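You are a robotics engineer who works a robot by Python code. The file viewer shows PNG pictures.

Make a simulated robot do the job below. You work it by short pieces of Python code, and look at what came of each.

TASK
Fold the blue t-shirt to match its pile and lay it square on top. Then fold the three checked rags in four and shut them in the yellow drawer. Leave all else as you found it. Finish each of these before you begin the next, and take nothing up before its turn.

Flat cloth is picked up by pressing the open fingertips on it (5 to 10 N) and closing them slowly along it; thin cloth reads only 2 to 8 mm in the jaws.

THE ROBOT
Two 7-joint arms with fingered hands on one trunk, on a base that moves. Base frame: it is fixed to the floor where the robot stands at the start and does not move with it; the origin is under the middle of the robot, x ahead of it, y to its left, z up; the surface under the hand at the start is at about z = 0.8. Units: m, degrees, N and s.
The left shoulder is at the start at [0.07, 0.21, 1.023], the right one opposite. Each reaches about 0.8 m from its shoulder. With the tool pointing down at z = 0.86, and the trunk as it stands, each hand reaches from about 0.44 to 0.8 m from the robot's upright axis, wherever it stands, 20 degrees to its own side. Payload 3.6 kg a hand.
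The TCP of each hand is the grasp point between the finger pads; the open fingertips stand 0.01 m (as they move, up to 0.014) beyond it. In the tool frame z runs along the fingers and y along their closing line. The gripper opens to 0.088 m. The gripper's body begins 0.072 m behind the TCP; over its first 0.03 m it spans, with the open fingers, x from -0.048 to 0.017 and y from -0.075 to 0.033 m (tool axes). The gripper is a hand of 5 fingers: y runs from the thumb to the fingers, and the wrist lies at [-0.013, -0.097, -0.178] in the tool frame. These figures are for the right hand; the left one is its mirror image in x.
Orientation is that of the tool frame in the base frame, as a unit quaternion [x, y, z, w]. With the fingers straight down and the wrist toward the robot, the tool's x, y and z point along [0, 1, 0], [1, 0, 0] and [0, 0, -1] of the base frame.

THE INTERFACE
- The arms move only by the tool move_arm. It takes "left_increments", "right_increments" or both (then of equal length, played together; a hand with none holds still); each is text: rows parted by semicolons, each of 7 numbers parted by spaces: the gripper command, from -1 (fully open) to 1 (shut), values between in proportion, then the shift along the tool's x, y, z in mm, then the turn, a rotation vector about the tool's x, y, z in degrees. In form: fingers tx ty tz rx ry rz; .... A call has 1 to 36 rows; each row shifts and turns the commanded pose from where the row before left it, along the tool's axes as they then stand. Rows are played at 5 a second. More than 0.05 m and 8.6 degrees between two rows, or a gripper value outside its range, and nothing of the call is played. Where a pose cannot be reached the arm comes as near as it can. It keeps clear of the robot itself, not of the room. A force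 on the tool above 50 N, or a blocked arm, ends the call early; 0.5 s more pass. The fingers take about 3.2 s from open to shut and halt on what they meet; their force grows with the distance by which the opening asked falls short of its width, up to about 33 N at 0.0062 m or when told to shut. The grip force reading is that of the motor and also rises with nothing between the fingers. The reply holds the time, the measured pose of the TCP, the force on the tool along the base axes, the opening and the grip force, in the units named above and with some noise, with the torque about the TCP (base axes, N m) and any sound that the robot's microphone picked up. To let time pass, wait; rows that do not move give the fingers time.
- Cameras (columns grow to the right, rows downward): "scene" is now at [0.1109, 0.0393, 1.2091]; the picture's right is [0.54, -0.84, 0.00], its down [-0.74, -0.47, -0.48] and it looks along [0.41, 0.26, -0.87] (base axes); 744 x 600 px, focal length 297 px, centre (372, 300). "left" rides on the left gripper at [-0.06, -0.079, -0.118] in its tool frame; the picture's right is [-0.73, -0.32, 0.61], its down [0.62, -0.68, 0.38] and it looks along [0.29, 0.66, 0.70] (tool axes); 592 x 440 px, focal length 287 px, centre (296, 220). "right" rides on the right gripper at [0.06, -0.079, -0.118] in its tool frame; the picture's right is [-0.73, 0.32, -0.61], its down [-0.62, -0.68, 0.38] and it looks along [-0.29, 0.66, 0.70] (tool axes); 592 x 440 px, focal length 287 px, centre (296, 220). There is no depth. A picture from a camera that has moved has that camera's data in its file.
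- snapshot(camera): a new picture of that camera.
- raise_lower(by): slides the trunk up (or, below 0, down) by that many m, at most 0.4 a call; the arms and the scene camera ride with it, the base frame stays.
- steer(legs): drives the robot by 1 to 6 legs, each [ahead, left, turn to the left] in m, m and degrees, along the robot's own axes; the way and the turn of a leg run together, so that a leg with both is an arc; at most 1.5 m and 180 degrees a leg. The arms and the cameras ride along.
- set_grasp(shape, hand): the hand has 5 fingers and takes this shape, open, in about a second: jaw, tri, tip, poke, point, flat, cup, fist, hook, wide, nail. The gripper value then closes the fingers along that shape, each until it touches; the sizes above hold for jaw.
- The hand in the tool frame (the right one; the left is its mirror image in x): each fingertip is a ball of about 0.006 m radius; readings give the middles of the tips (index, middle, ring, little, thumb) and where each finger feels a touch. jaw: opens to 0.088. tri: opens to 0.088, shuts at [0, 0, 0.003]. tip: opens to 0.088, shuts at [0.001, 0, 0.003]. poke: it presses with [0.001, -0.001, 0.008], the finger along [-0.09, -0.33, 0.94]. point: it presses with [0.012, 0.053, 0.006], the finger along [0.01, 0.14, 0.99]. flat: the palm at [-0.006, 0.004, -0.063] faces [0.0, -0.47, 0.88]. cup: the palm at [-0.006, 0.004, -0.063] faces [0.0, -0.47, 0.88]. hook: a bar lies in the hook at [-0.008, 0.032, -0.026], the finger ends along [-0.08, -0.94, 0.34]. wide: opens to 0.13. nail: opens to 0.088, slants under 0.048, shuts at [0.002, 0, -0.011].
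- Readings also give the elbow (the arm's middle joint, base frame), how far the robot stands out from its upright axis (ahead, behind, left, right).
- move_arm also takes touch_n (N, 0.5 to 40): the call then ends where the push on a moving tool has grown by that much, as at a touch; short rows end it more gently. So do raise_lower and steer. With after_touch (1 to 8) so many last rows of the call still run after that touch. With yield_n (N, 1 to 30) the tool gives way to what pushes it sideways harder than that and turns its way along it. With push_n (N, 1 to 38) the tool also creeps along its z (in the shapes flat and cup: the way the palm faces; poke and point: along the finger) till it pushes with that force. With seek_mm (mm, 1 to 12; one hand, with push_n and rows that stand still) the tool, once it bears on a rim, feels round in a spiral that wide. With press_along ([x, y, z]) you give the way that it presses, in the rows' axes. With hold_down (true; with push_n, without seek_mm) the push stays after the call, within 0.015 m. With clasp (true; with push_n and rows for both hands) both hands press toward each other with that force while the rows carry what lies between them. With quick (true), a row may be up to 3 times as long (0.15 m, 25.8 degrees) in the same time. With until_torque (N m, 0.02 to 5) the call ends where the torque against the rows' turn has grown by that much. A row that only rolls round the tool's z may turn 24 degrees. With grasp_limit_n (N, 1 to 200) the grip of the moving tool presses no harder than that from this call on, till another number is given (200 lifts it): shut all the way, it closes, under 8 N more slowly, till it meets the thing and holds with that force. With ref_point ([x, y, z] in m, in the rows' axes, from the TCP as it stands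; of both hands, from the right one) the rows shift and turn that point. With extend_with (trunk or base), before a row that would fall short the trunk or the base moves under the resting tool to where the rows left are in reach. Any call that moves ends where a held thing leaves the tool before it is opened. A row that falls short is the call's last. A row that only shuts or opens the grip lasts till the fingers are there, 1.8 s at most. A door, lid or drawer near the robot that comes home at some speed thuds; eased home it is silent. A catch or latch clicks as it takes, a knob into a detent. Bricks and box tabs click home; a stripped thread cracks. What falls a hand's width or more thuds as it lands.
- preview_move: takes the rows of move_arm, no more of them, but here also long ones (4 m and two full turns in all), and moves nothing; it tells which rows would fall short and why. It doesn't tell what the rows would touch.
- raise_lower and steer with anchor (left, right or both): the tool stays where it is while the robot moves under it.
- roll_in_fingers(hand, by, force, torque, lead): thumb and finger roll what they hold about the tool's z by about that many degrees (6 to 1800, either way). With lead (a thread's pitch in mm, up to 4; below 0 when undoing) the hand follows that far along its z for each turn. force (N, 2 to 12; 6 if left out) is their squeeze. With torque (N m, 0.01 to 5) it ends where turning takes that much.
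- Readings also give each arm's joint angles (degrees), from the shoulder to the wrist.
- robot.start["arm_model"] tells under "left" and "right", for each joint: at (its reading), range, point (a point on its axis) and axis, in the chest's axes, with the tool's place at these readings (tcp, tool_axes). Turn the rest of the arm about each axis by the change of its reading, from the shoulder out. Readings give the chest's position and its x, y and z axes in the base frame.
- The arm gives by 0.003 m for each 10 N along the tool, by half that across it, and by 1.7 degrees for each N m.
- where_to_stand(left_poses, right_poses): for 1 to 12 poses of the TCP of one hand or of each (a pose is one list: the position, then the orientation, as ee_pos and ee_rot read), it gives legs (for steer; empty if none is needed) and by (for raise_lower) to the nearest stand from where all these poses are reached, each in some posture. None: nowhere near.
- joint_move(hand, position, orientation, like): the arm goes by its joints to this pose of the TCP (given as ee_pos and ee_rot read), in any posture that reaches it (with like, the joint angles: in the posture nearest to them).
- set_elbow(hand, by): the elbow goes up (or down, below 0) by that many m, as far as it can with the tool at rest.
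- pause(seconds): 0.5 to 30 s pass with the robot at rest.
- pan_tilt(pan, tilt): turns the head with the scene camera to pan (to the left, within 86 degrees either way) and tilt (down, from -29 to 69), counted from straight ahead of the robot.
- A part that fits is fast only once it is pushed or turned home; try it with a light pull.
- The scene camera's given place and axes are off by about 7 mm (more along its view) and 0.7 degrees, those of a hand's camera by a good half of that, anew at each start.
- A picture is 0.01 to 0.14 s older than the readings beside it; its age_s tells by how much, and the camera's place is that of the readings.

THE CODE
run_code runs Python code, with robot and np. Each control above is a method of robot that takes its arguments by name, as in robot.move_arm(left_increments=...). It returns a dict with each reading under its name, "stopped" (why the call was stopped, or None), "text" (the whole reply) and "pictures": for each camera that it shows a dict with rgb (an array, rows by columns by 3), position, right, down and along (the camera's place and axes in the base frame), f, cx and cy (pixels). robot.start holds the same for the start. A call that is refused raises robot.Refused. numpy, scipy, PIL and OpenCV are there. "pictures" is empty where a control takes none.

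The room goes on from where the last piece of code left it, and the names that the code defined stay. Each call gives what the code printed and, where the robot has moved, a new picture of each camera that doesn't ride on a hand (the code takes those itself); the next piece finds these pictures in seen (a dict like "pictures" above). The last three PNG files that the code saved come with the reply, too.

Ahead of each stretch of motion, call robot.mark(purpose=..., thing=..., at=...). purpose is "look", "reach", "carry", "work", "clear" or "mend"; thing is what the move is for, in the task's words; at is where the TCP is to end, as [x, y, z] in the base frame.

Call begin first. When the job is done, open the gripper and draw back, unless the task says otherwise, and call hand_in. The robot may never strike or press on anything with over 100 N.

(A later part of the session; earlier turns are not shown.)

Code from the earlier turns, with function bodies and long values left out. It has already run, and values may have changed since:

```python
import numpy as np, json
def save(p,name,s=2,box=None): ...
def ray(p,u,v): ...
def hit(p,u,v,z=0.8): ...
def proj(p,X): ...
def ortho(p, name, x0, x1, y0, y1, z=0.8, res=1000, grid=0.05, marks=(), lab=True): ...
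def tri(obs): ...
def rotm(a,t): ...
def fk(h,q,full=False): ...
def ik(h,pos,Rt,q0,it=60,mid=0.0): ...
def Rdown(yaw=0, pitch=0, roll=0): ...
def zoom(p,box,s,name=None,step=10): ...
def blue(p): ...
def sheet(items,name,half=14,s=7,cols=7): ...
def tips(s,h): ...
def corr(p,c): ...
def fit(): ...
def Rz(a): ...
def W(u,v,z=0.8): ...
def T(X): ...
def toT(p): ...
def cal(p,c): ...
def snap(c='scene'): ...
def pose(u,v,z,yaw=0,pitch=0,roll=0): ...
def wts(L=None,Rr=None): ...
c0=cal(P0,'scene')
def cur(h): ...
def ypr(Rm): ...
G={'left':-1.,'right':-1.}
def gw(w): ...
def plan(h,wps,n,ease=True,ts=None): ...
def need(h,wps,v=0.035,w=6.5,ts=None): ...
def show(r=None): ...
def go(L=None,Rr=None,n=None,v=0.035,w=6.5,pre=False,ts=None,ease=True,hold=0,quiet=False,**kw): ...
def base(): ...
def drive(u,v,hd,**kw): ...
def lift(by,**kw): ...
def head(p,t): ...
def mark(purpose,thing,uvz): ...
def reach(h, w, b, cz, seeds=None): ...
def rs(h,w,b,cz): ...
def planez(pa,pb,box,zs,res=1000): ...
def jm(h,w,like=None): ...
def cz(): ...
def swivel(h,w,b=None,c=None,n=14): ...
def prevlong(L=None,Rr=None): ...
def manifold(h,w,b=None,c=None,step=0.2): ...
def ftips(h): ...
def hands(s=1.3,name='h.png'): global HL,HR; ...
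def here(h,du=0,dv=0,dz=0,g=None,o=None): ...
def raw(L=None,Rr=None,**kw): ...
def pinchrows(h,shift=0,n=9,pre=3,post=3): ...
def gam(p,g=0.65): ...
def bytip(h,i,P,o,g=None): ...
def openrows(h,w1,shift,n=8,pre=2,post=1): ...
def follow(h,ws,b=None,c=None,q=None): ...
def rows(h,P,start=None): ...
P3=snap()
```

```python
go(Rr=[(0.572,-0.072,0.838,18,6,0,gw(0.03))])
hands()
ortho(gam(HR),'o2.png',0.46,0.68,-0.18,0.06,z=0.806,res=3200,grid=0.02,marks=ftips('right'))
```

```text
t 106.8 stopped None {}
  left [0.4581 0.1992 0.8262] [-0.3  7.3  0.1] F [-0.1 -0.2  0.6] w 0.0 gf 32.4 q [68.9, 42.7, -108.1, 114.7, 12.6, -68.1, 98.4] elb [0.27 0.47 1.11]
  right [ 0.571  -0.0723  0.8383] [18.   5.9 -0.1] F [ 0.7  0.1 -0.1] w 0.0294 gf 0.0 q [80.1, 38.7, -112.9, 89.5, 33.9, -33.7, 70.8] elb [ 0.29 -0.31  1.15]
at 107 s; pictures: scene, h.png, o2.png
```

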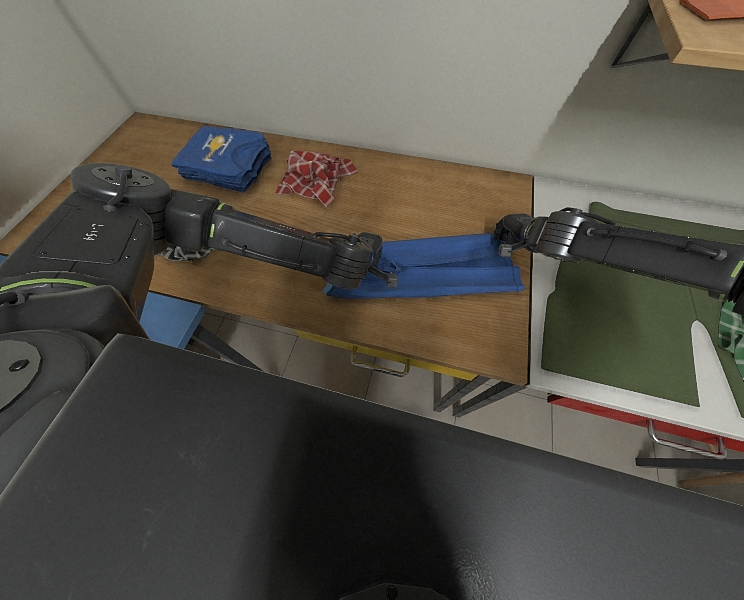

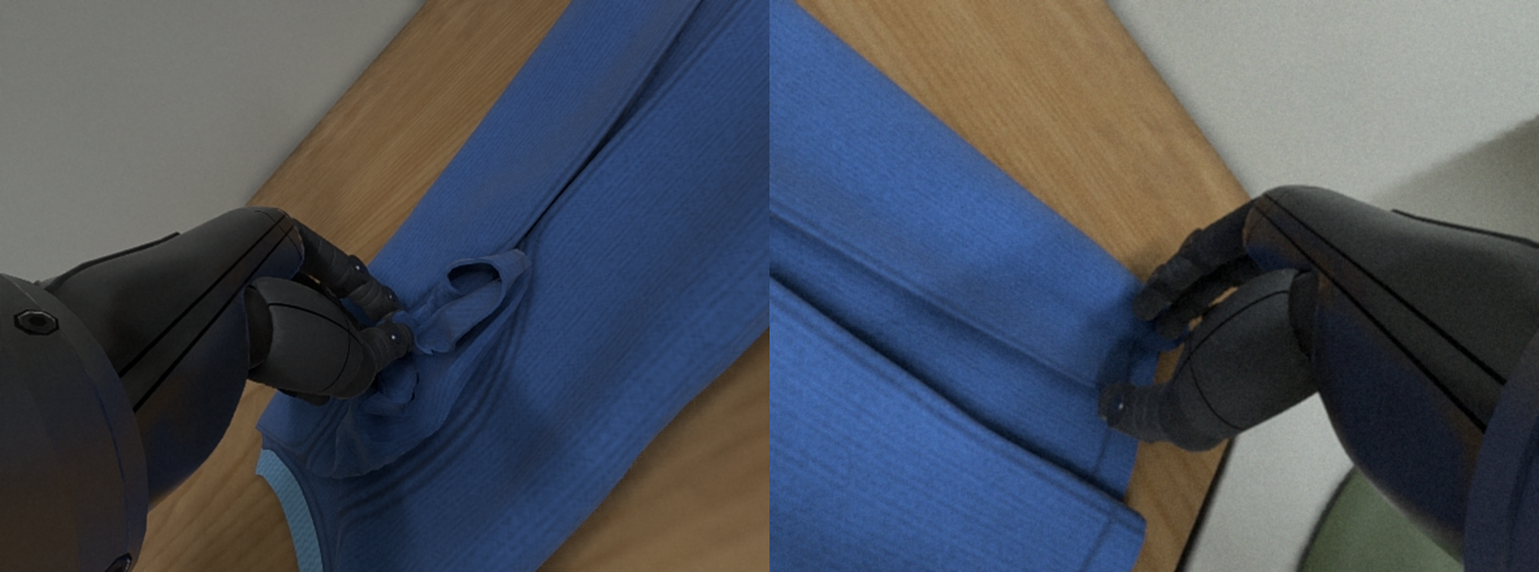

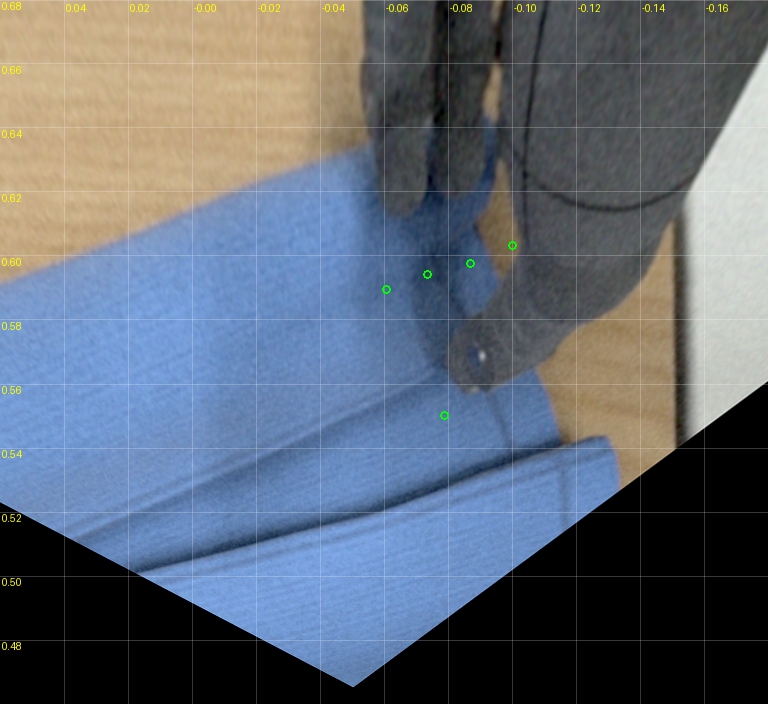

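```python
go(Rr=[(0.576,-0.069,0.8137,18,6,0,G['right'])],n=5,quiet=True)
go(Rr=[(0.585,-0.066,0.8148,18,5,0,1)],n=7,ease=False,hold=2)
hands(name='h0.png')
nv=np.array([0.951,0.309]); av=np.array([-0.309,0.951])
def NA(n,a,z,o,g=1): p=n*nv+a*av; return (p[0],p[1],z,*o,g)
pL=cur('left')[0][:2]; pR=cur('right')[0][:2]; aL=pL@av; aR=pR@av; print(pL@nv,aL,pR@nv,aR)
go(L=[NA(0.505,aL,0.88,(0,8,0)),NA(0.555,aL+0.003,0.912,(3,8,0))],Rr=[NA(0.543,aR,0.838,(18,5,0)),NA(0.568,aR-0.002,0.852,(18,4,0))],n=10,ts=[.5,1])
hands()
P3=snap(); zoom(gam(P3),(300,190,560,320),5,'z1.png',0)
```

```text
t 110.7 stopped None {}
  left [0.4581 0.1992 0.8262] [-0.3  7.3  0.1] F [-0.4 -0.1  0.7] w 0.0 gf 33.2 q [68.9, 42.7, -108.1, 114.7, 12.6, -68.1, 98.4] elb [0.27 0.47 1.11]
  right [ 0.5851 -0.0657  0.8146] [18.4  5.3  0.1] F [ 0.4 -1.4  1.1] w 0.0045 gf 32.8 q [77.4, 34.3, -112.9, 81.7, 35.5, -30.3, 68.8] elb [ 0.3  -0.29  1.14]
0.4971860738820106 0.04793260334398653 0.5361512698254413 -0.24323313880609898
t 114.1 stopped None {}
  left [0.513  0.2205 0.9112] [2.9 7.6 0.2] F [-0.5 -0.2  0.1] w 0.0 gf 33.3 q [79.7, 45.5, -102.5, 113.9, 28.1, -68.3, 89.4] elb [0.27 0.48 1.16]
  right [ 0.6161 -0.0582  0.8516] [18.   4.1  0. ] F [ 0.2 -0.4  0. ] w 0.0015 gf 32.8 q [84.6, 30.1, -116.8, 76.6, 51.0, -29.1, 60.2] elb [ 0.32 -0.27  1.17]
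at 114 s; pictures: scene, h0.png, h.png, z1.png
```

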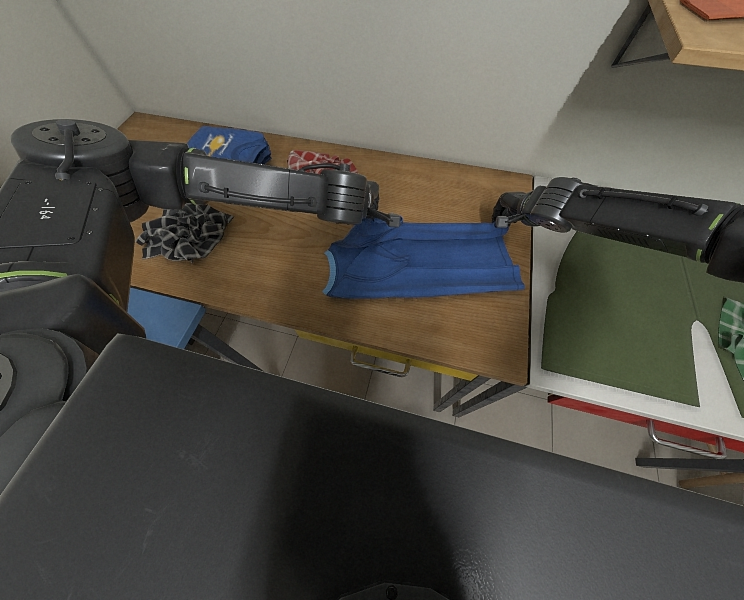

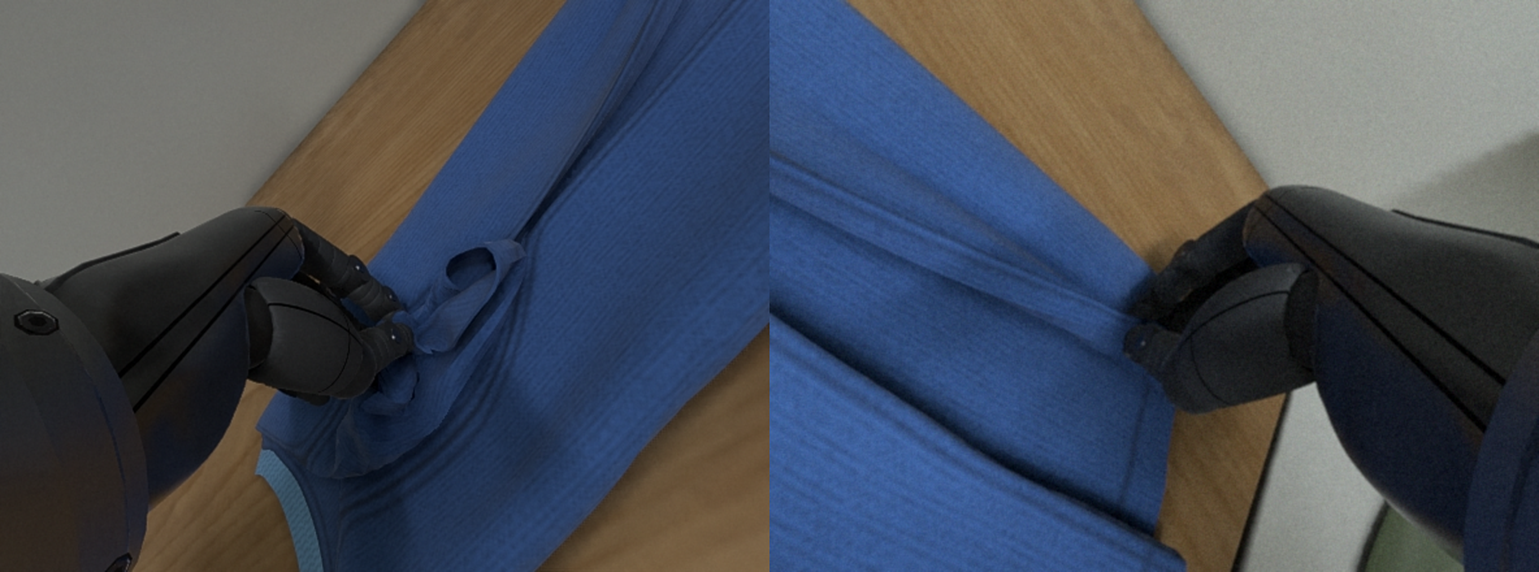

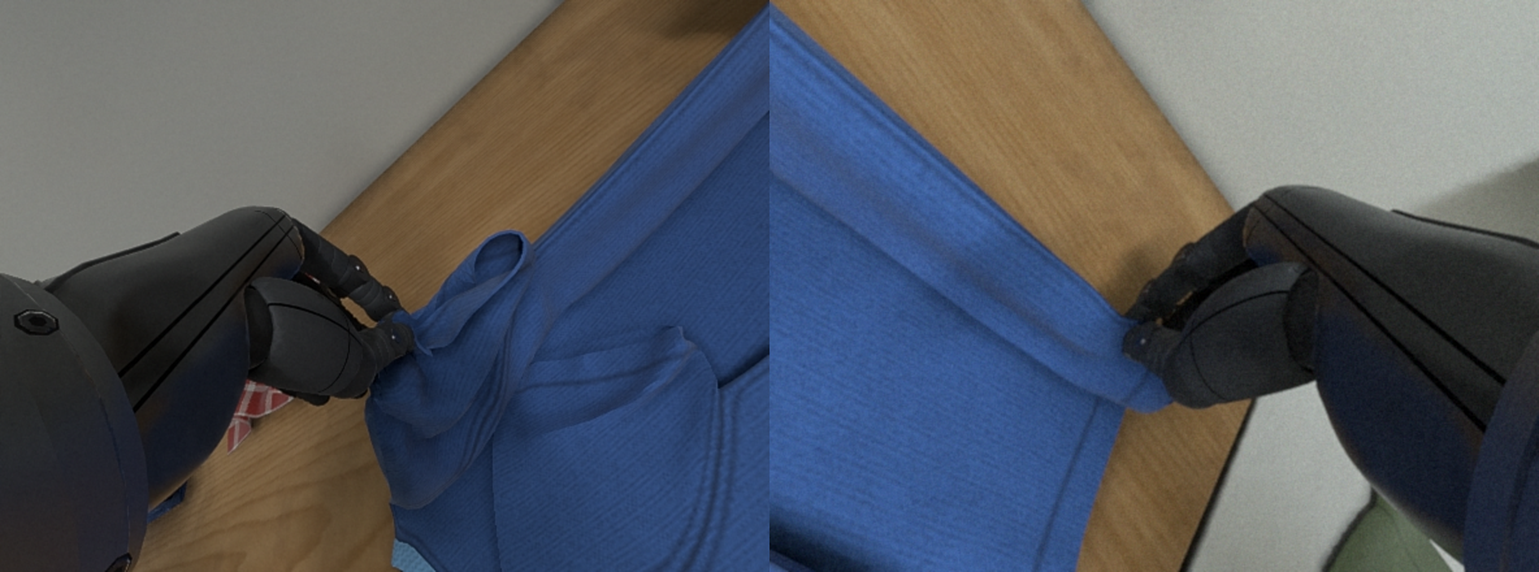

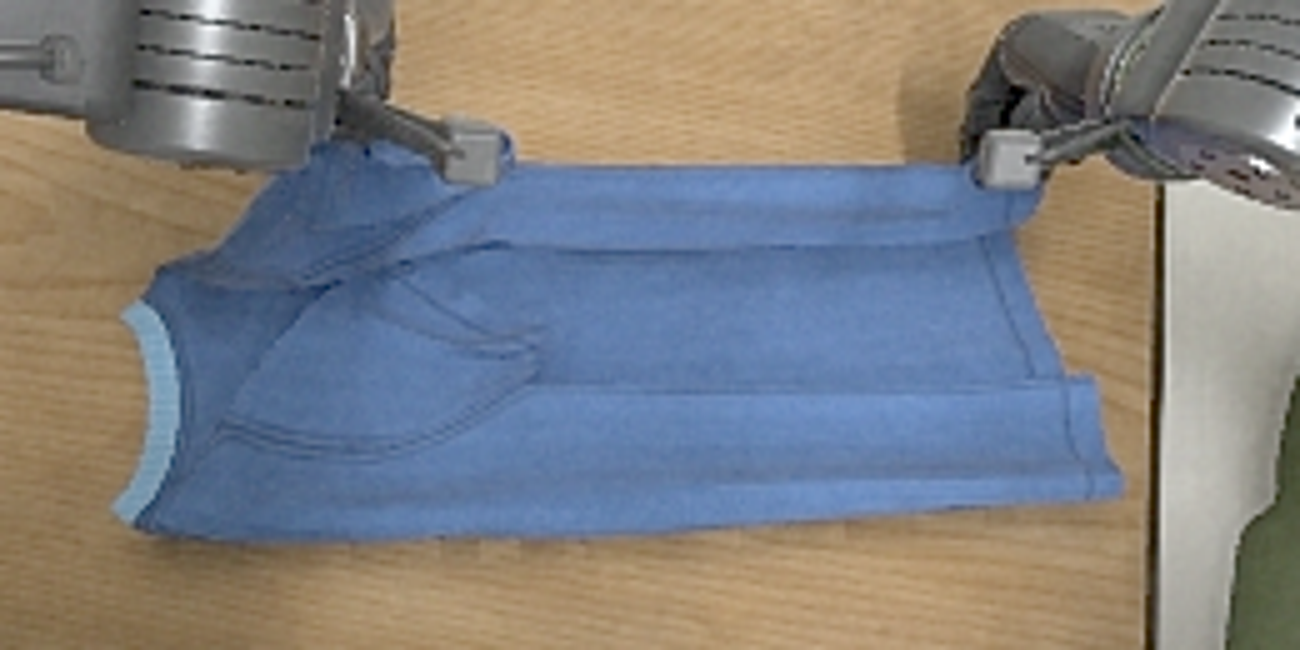

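```python
go(L=[NA(0.605,aL+0.004,0.912,(6,8,0)),NA(0.655,aL+0.005,0.885,(8,8,0))],Rr=[NA(0.594,aR-0.003,0.853,(18,4,0)),NA(0.62,aR-0.003,0.838,(18,3,0))],n=9,ts=[.5,1])
hands()
P3=snap(); zoom(gam(P3),(300,180,560,320),5,'z1.png',0)
```

```text
t 116.4 stopped None {}
  left [0.6067 0.2531 0.8851] [ 8.1  7.8 -0.2] F [ 0.  -0.4 -0.1] w 0.0 gf 33.3 q [78.9, 38.2, -102.4, 88.8, 33.0, -56.0, 84.0] elb [0.29 0.45 1.15]
  right [ 0.6661 -0.0429  0.8372] [18.1  2.8  0.3] F [ 0.3 -0.2  0.2] w 0.0015 gf 32.9 q [81.0, 18.4, -116.7, 53.3, 76.2, -24.5, 35.8] elb [ 0.34 -0.21  1.15]
at 117 s; pictures: scene, h.png, z1.png
```

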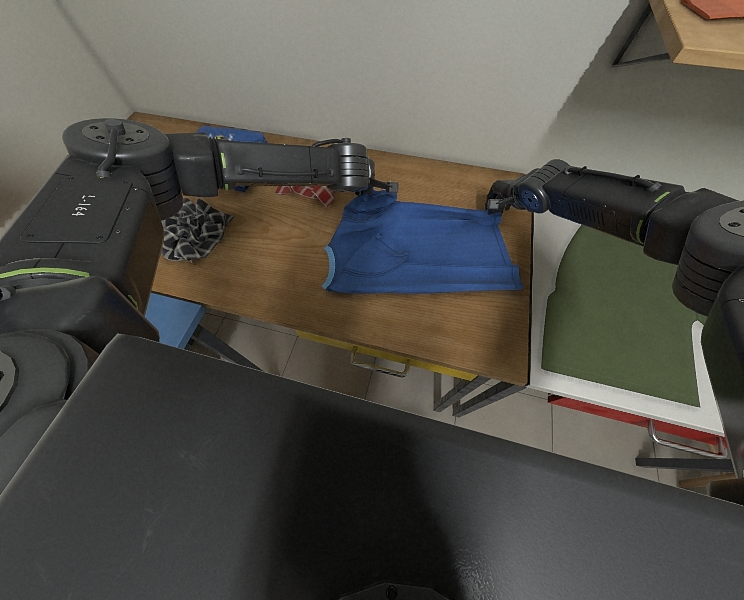

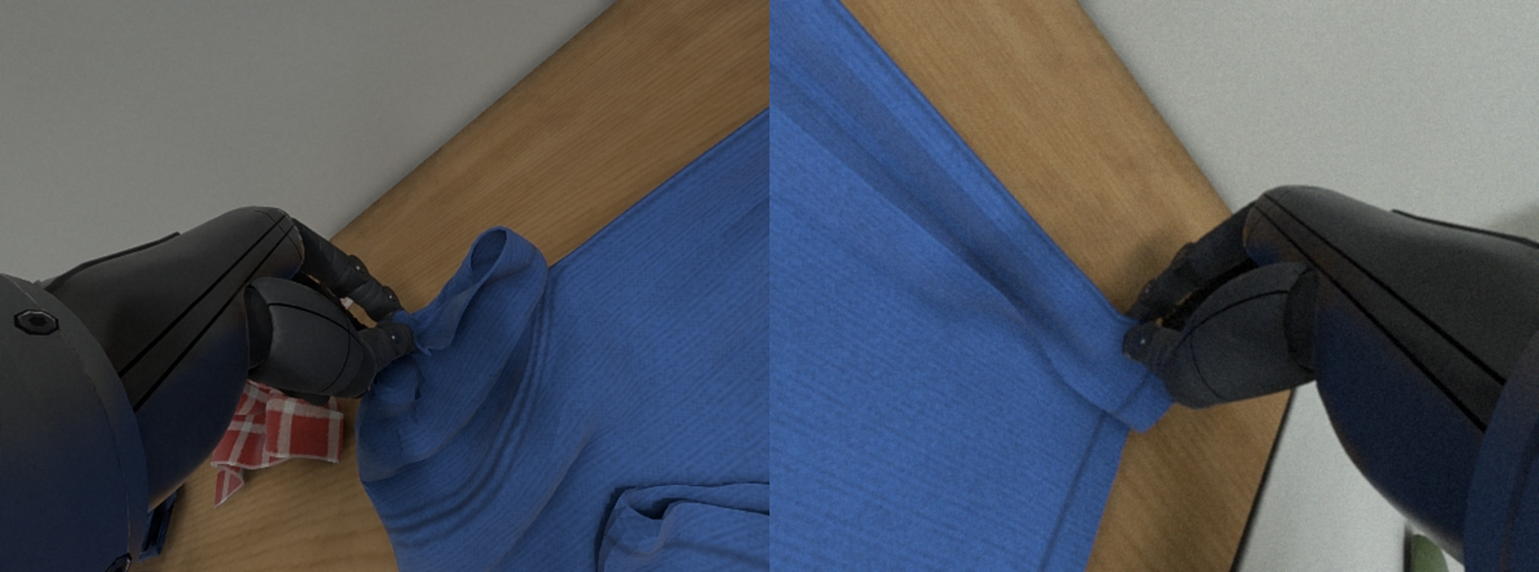

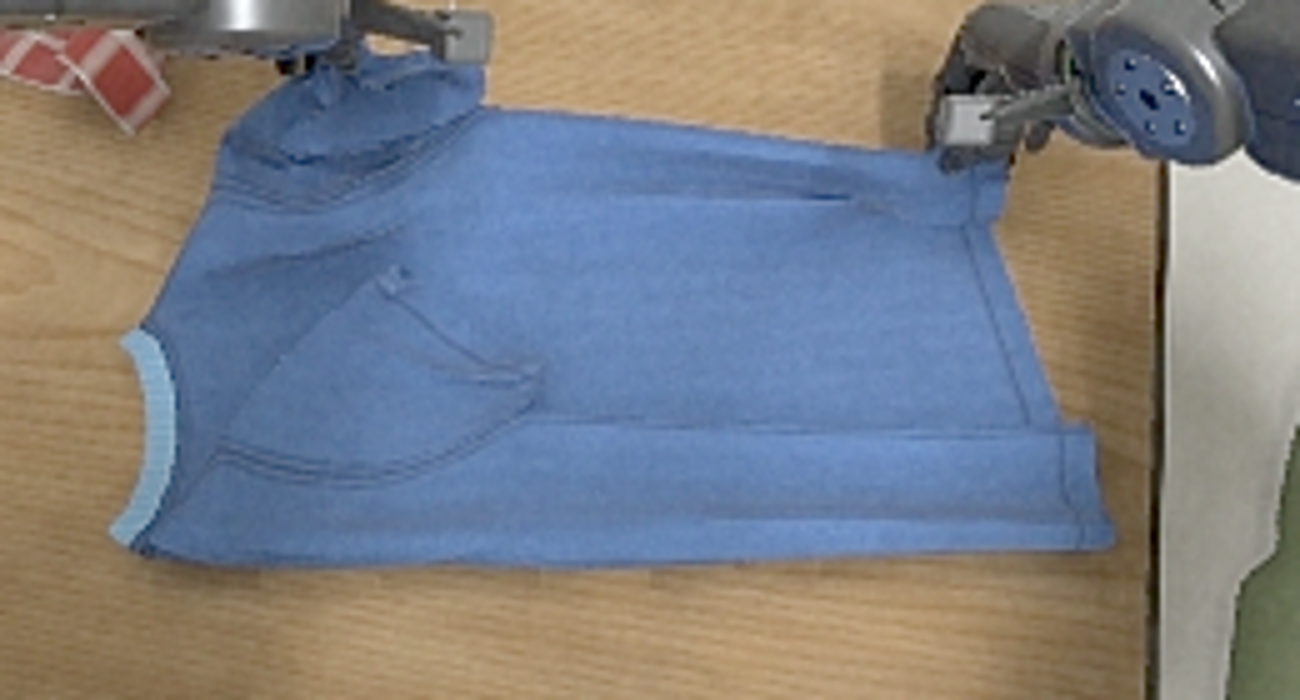

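```python
def rot(p,a):
    q=dict(p); M=Rz(a)
    for k in ['position','right','down','along']: q[k]=np.array(p[k])@M
    return q
def mk(a): return [cur(h)[0]@Rz(a) for h in ['left','right']]
ortho(rot(gam(P3),18),'o0.png',0.38,0.78,-0.32,0.22,z=0.804,res=2200,grid=0.02,marks=mk(18))
ortho(rot(gam(HL),18),'o1.png',0.54,0.78,-0.14,0.16,z=0.803,res=2500,grid=0.02,marks=mk(18))
print(mk(18))
```

```text
[array([0.65523559, 0.05324028, 0.8851    ]), array([ 0.62023834, -0.24659139,  0.8372    ])]
at 117 s; pictures: o0.png, o1.png
```

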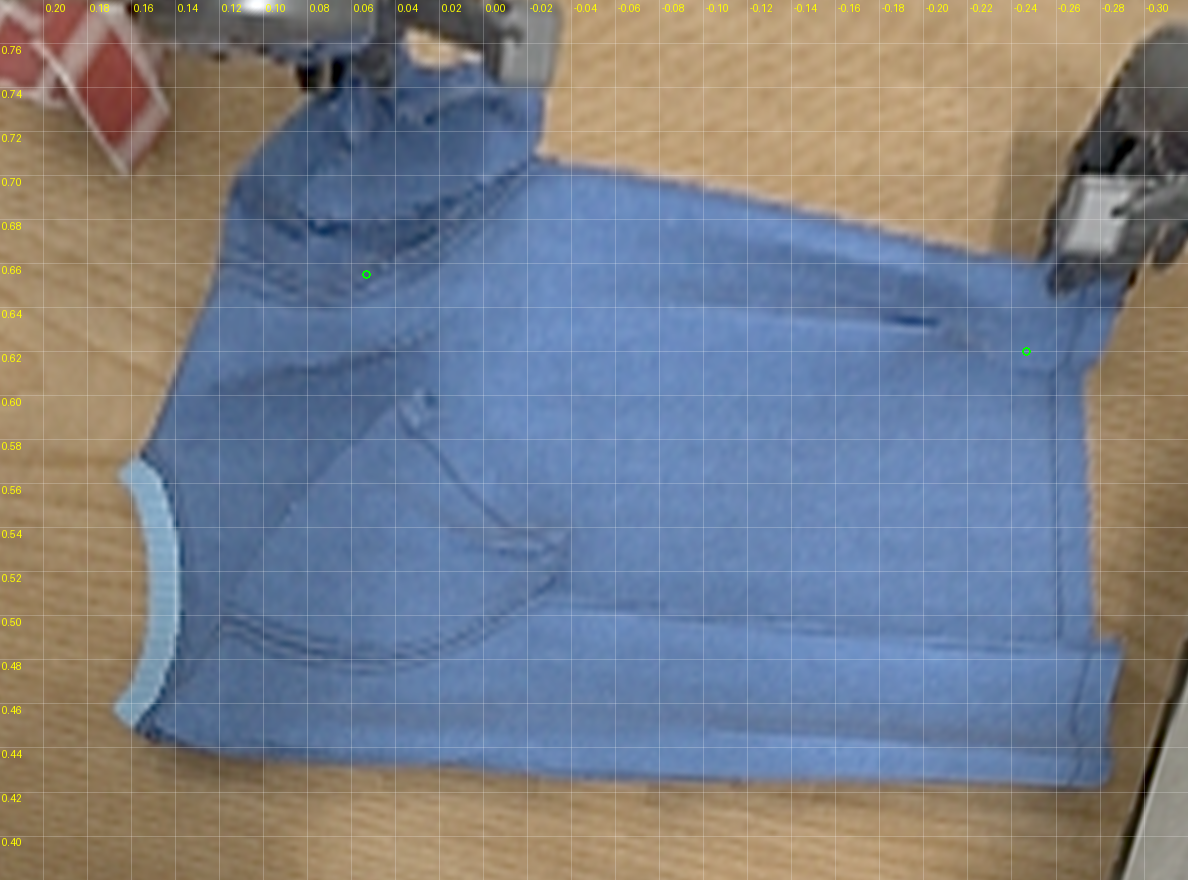

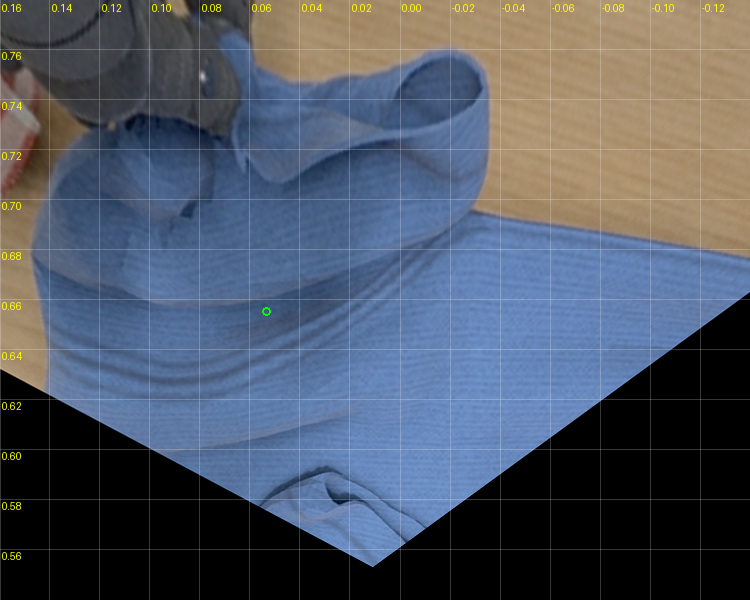

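```python
mark('work','blue t-shirt',NA(0.53,0.053,0.835,(0,0,0)))
go(L=[NA(0.605,0.053,0.899,(8,10,0)),NA(0.562,0.053,0.877,(8,13,0)),NA(0.54,0.053,0.842,(8,15,0))],Rr=[NA(0.597,-0.2465,0.851,(18,6,0)),NA(0.574,-0.2465,0.843,(18,9,0)),NA(0.563,-0.2465,0.827,(18,10,0))],n=12,ts=[.36,.7,1])
hands(); P3=snap()
ortho(rot(gam(P3),18),'o0.png',0.38,0.70,-0.32,0.22,z=0.808,res=2200,grid=0.02,marks=mk(18))
ortho(rot(gam(HL),18),'o1.png',0.42,0.68,-0.2,0.18,z=0.808,res=2500,grid=0.02,marks=mk(18))
```

```text
t 119.4 stopped None {}
  left [0.4965 0.2172 0.8413] [ 7.8 15.3  0.2] F [0.3 0.3 0.4] w 0.0 gf 33.3 q [69.6, 41.0, -108.1, 111.1, 6.9, -73.6, 105.7] elb [0.27 0.46 1.11]
  right [ 0.6107 -0.0608  0.8276] [17.9  9.9 -0.4] F [ 1.1 -0.3  0.5] w 0.0015 gf 32.7 q [77.2, 32.8, -111.7, 78.5, 30.1, -28.7, 73.1] elb [ 0.31 -0.28  1.14]
at 120 s; pictures: scene, h.png, o0.png, o1.png
```

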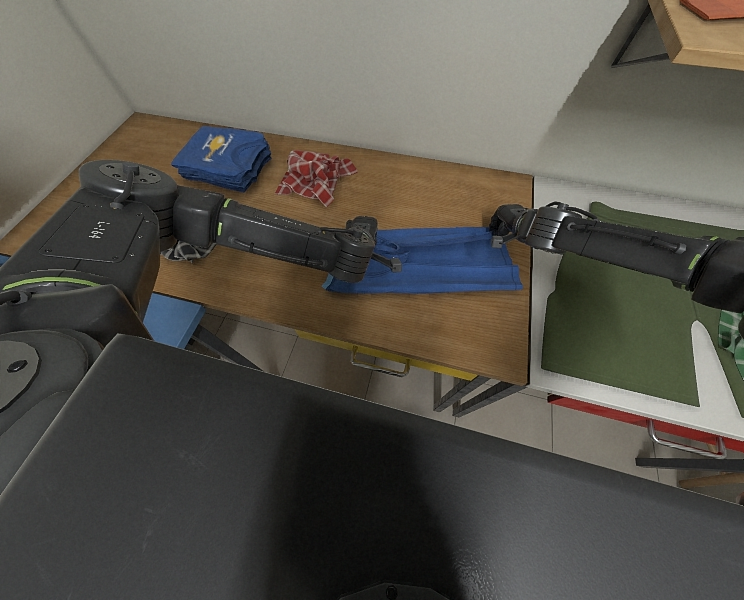

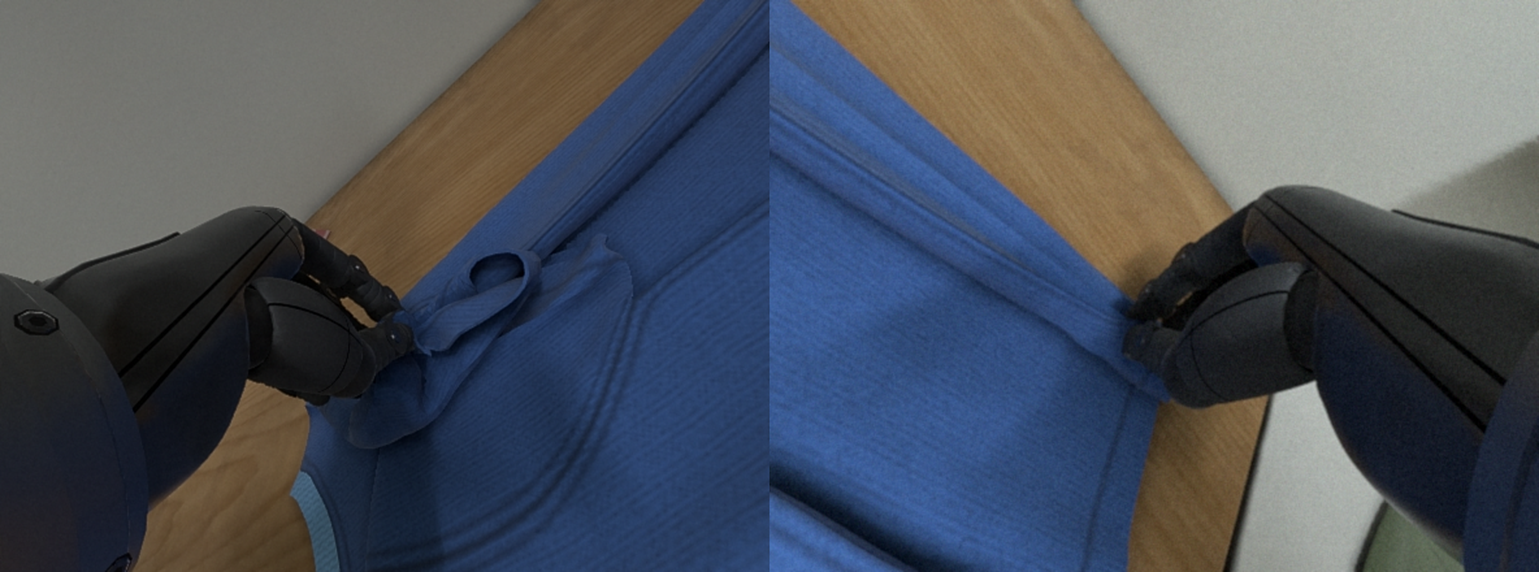

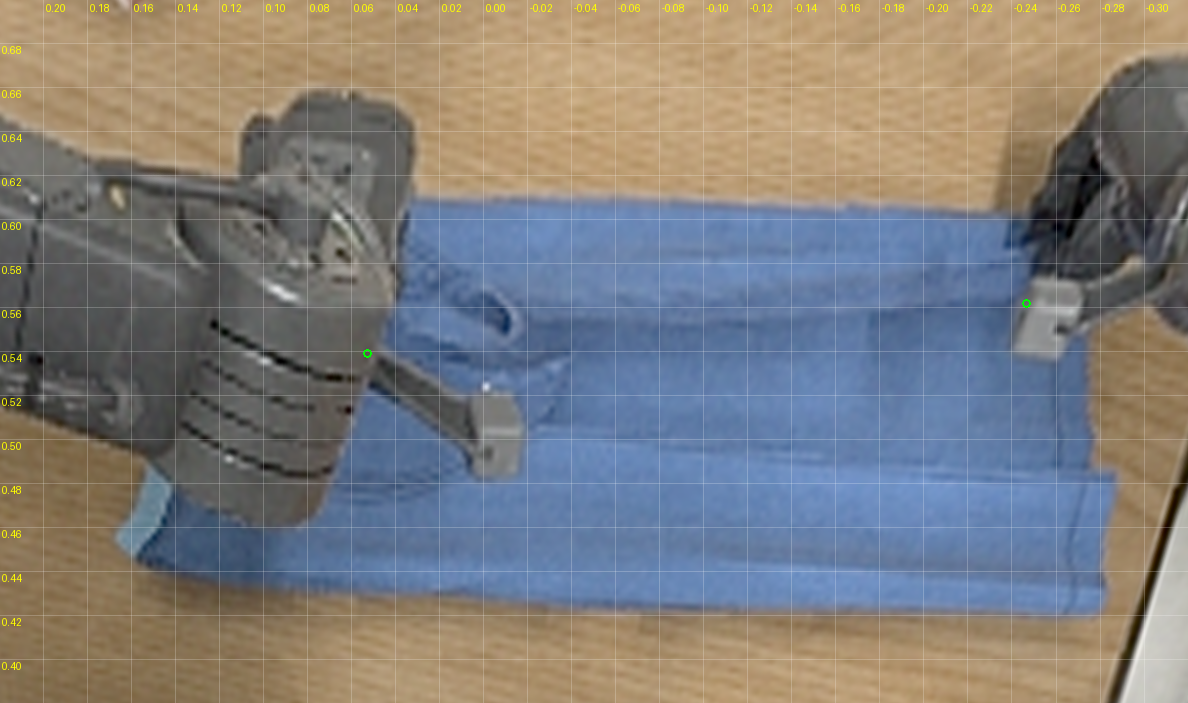

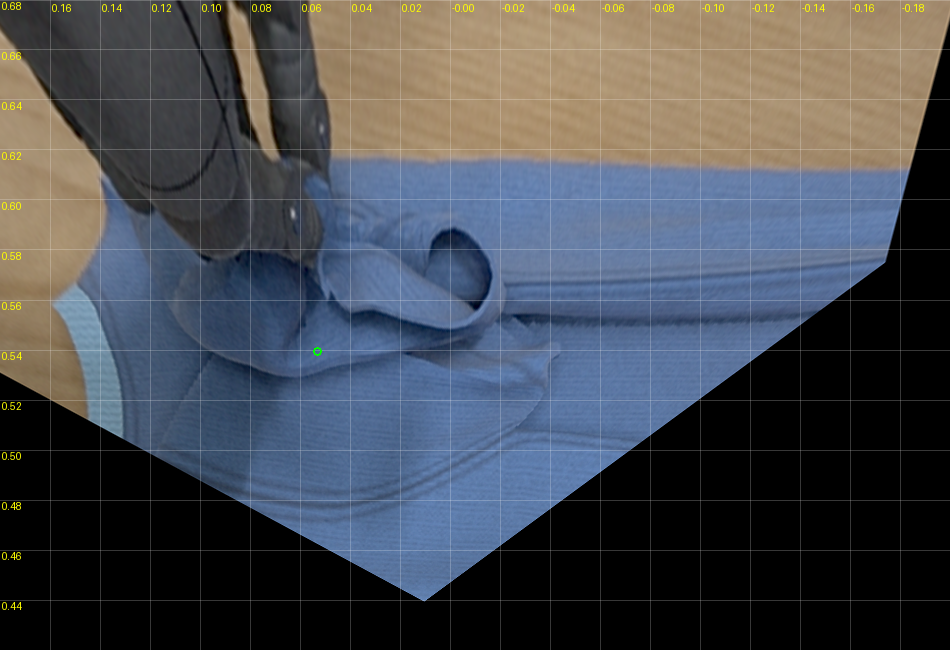

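```python
go(L=[NA(0.526,0.053,0.833,(8,15,0))],Rr=[NA(0.555,-0.2465,0.821,(18,10,0))],n=4,quiet=True)
mark('clear','blue t-shirt',NA(0.51,0.08,0.87,(0,0,0)))
g=gw(0.034)
go(L=[NA(0.522,0.053,0.834,(8,13,0),g),NA(0.515,0.07,0.872,(0,8,0),g)],Rr=[NA(0.551,-0.2465,0.823,(18,9,0),g),NA(0.53,-0.235,0.86,(18,5,0),g)],n=12,ts=[.55,1],ease=False)
hands(); P3=snap()
ortho(rot(gam(P3),18),'o0.png',0.38,0.70,-0.32,0.22,z=0.808,res=2200,grid=0.02,marks=mk(18))
ortho(rot(gam(HL),18),'o1.png',0.42,0.68,-0.2,0.18,z=0.808,res=2500,grid=0.02,marks=mk(18))
```

```text
t 125.1 stopped None {}
  left [0.4682 0.2259 0.8716] [ 0.5  7.9 -0.6] F [ 0.2 -0.1  0. ] w 0.03 gf 0.0 q [74.6, 49.3, -106.7, 119.8, 17.9, -67.0, 94.8] elb [0.25 0.5  1.14]
  right [ 0.5772 -0.0598  0.8602] [18.2  4.9  0.2] F [ 0.5 -0.9  0. ] w 0.0336 gf 0.1 q [85.1, 36.5, -115.7, 89.7, 40.1, -34.4, 69.4] elb [ 0.3  -0.3   1.17]
at 125 s; pictures: scene, h.png, o0.png, o1.png
```

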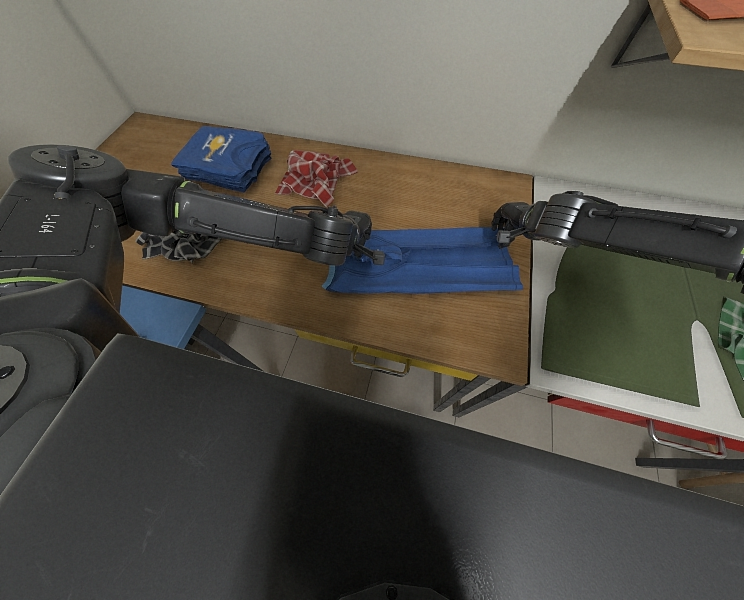

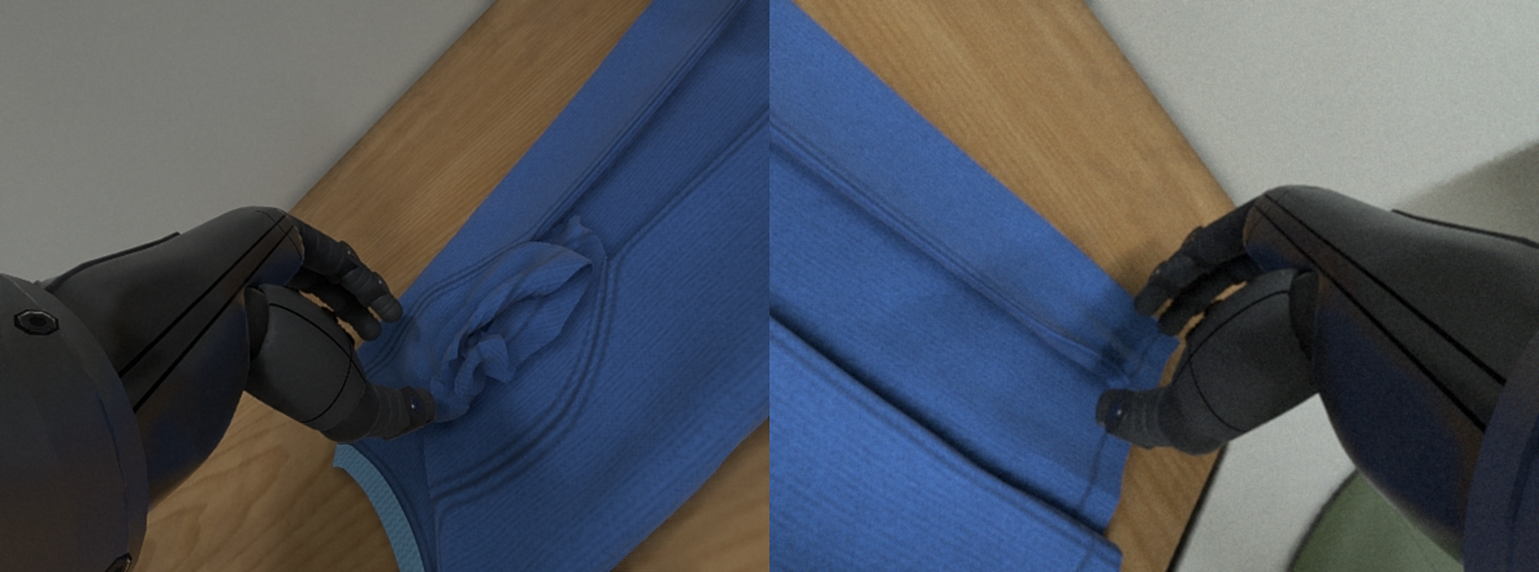

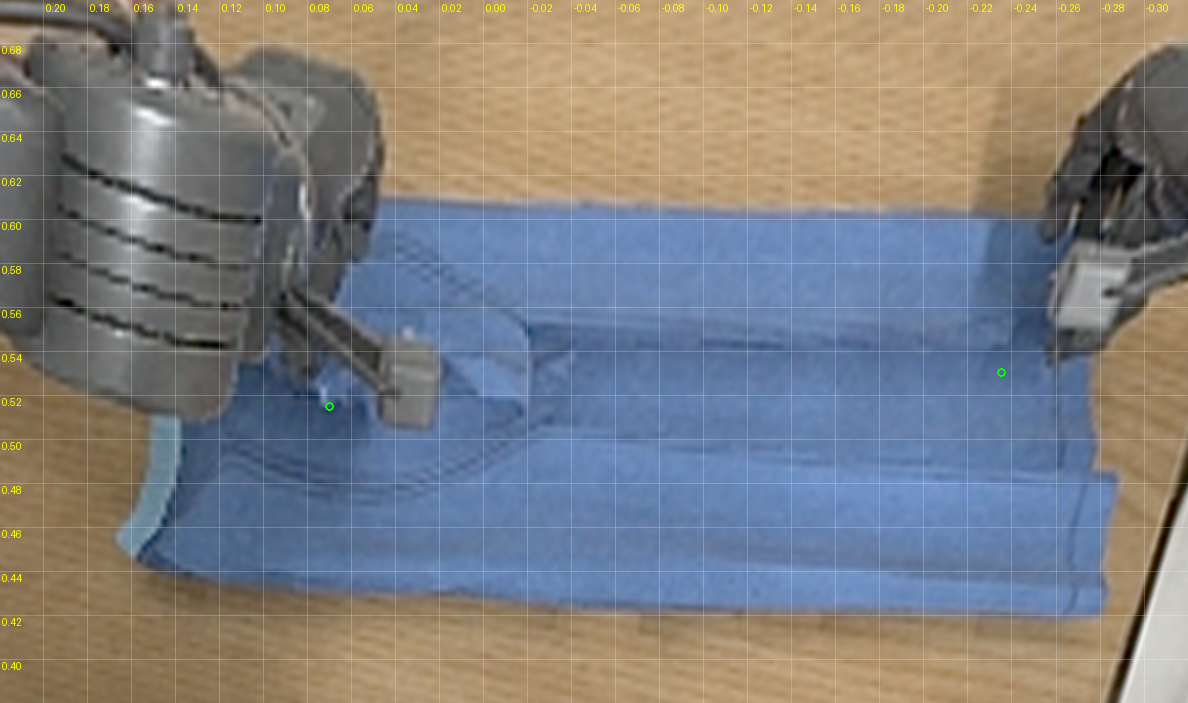

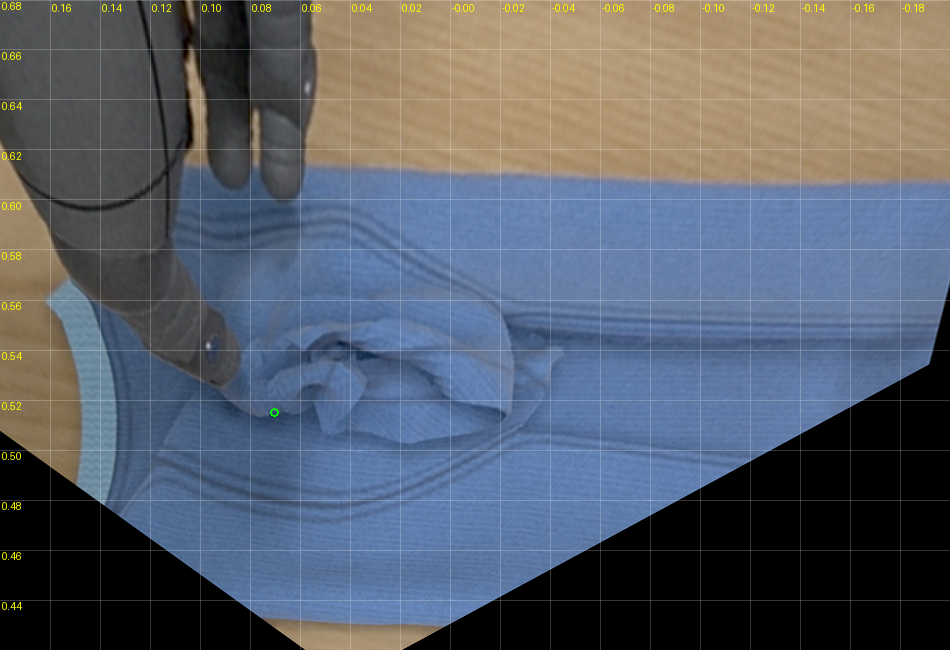

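```python
zoom(gam(P3),(280,320,500,400),6,'z1.png')
zoom(gam(c0),(240,275,490,385),5.5,'z2.png')
c0_=np.array([0.5074,0.105])
def slidepath(s):
    # rigid motion of the strip: angle and centre
    f=min(1,s/0.85); phi=-106.6*f
    cu=np.interp(s,[0,0.45,0.75,1],[0.5074,0.525,0.52,0.477]); cv=np.interp(s,[0,0.5,1],[0.105,0.118,0.12])
    return phi,np.array([cu,cv])
pLc=0.488*nv+0.095*av; pRc=0.512*nv-0.212*av
def slidewp(p0,y0,y1,z,pt):
    out=[]
    for s in np.linspace(0,1,13):
        phi,c=slidepath(s); p=c+Rz(phi)[:2,:2]@(p0-c0_); out.append((p[0],p[1],z,y0+(y1-y0)*phi/-106.6,pt,0,1))
    return out
LW=slidewp(pLc,20,-50,0.816,0); RW=slidewp(pRc,85,15,0.812,0)
follow('left',LW[::2]); follow('right',RW[::2])
prevlong(L=LW,Rr=RW)
```

```text
left [0.435, 0.241, 0.816, 20.0, 0.0, 0.0] [  65   45 -102  114   23  -79  106] err 0.000 mg 2 elb [0.25 0.48 1.1 ] wr [0.34 0.22 0.99]
   left [0.495, 0.262, 0.816, 6.275, 0.0, 0.0] [ 58  47 -89 103  25 -62  80] err 0.000 mg 18 elb [0.23 0.49 1.09] wr [0.4  0.26 0.99]
   left [0.557, 0.264, 0.816, -7.451, 0.0, 0.0] [ 57  42 -81  86  37 -49  52] err 0.000 mg 32 elb [0.25 0.47 1.08] wr [0.46 0.29 0.99]
   left [0.612, 0.245, 0.816, -21.176, 0.0, 0.0] [ 59  32 -76  66  56 -41  18] err 0.000 mg 40 elb [0.28 0.42 1.07] wr [0.53 0.29 0.99]
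   left [0.649, 0.206, 0.816, -34.902, 0.0, 0.0] [ 61  18 -68  41  75 -42 -20] err 0.000 mg 39 elb [0.3  0.35 1.07] wr [0.58 0.27 0.99]
   left [0.656, 0.156, 0.816, -48.627, 0.0, 0.0] [ 65   1 -56  14  83 -47 -54] err 0.004 mg 12 elb [0.32 0.26 1.09] wr [0.6  0.24 0.99]
   left [0.628, 0.151, 0.816, -50.0, 0.0, 0.0] [ 59  13 -62  40  77 -48 -36] err 0.000 mg 33 elb [0.31 0.32 1.06] wr [0.58 0.23 0.99]
   right [0.552, -0.043, 0.812, 85.0, 0.0, 0.0] [  74   25 -105   52  -48   49  100] err 0.000 mg 31 elb [ 0.31 -0.24  1.12] wr [ 0.56 -0.14  0.99]
   right [0.503, -0.045, 0.812, 71.275, 0.0, 0.0] [  72   38 -102   80  -73   34  135] err 0.000 mg 37 elb [ 0.28 -0.31  1.12] wr [ 0.48 -0.14  0.99]
   right [0.455, -0.027, 0.812, 57.549, 0.0, 0.0] [  27   33  -42   98 -127   62  160] err 0.000 mg 12 elb [ 0.18 -0.29  0.98] wr [ 0.41 -0.12  0.99]
   right [0.413, 0.01, 0.812, 43.824, 0.0, 0.0] [   6   10  -22  110 -156   77  163] err 0.000 mg 4 elb [ 0.1  -0.18  0.91] wr [ 0.35 -0.07  0.99]
   right [0.379, 0.057, 0.812, 30.098, 0.0, 0.0] [  -2    1  -27  117 -164   77  172] err 0.087 mg 0 elb [ 0.05 -0.13  0.9 ] wr [ 0.3  -0.01  0.99]
   right [0.351, 0.113, 0.812, 16.373, 0.0, 0.0] [ -15  -15  -30  124 -164   76  172] err 0.241 mg 0 elb [-0.02 -0.05  0.92] wr [0.24 0.05 1.02]
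   right [0.322, 0.119, 0.812, 15.0, 0.0, 0.0] [ -23  -17  -32  129 -164   75  172] err 0.272 mg 0 elb [-0.05 -0.03  0.93] wr [0.21 0.05 1.03]
every row is in reach
at 125 s; pictures: scene, z1.png, z2.png
```

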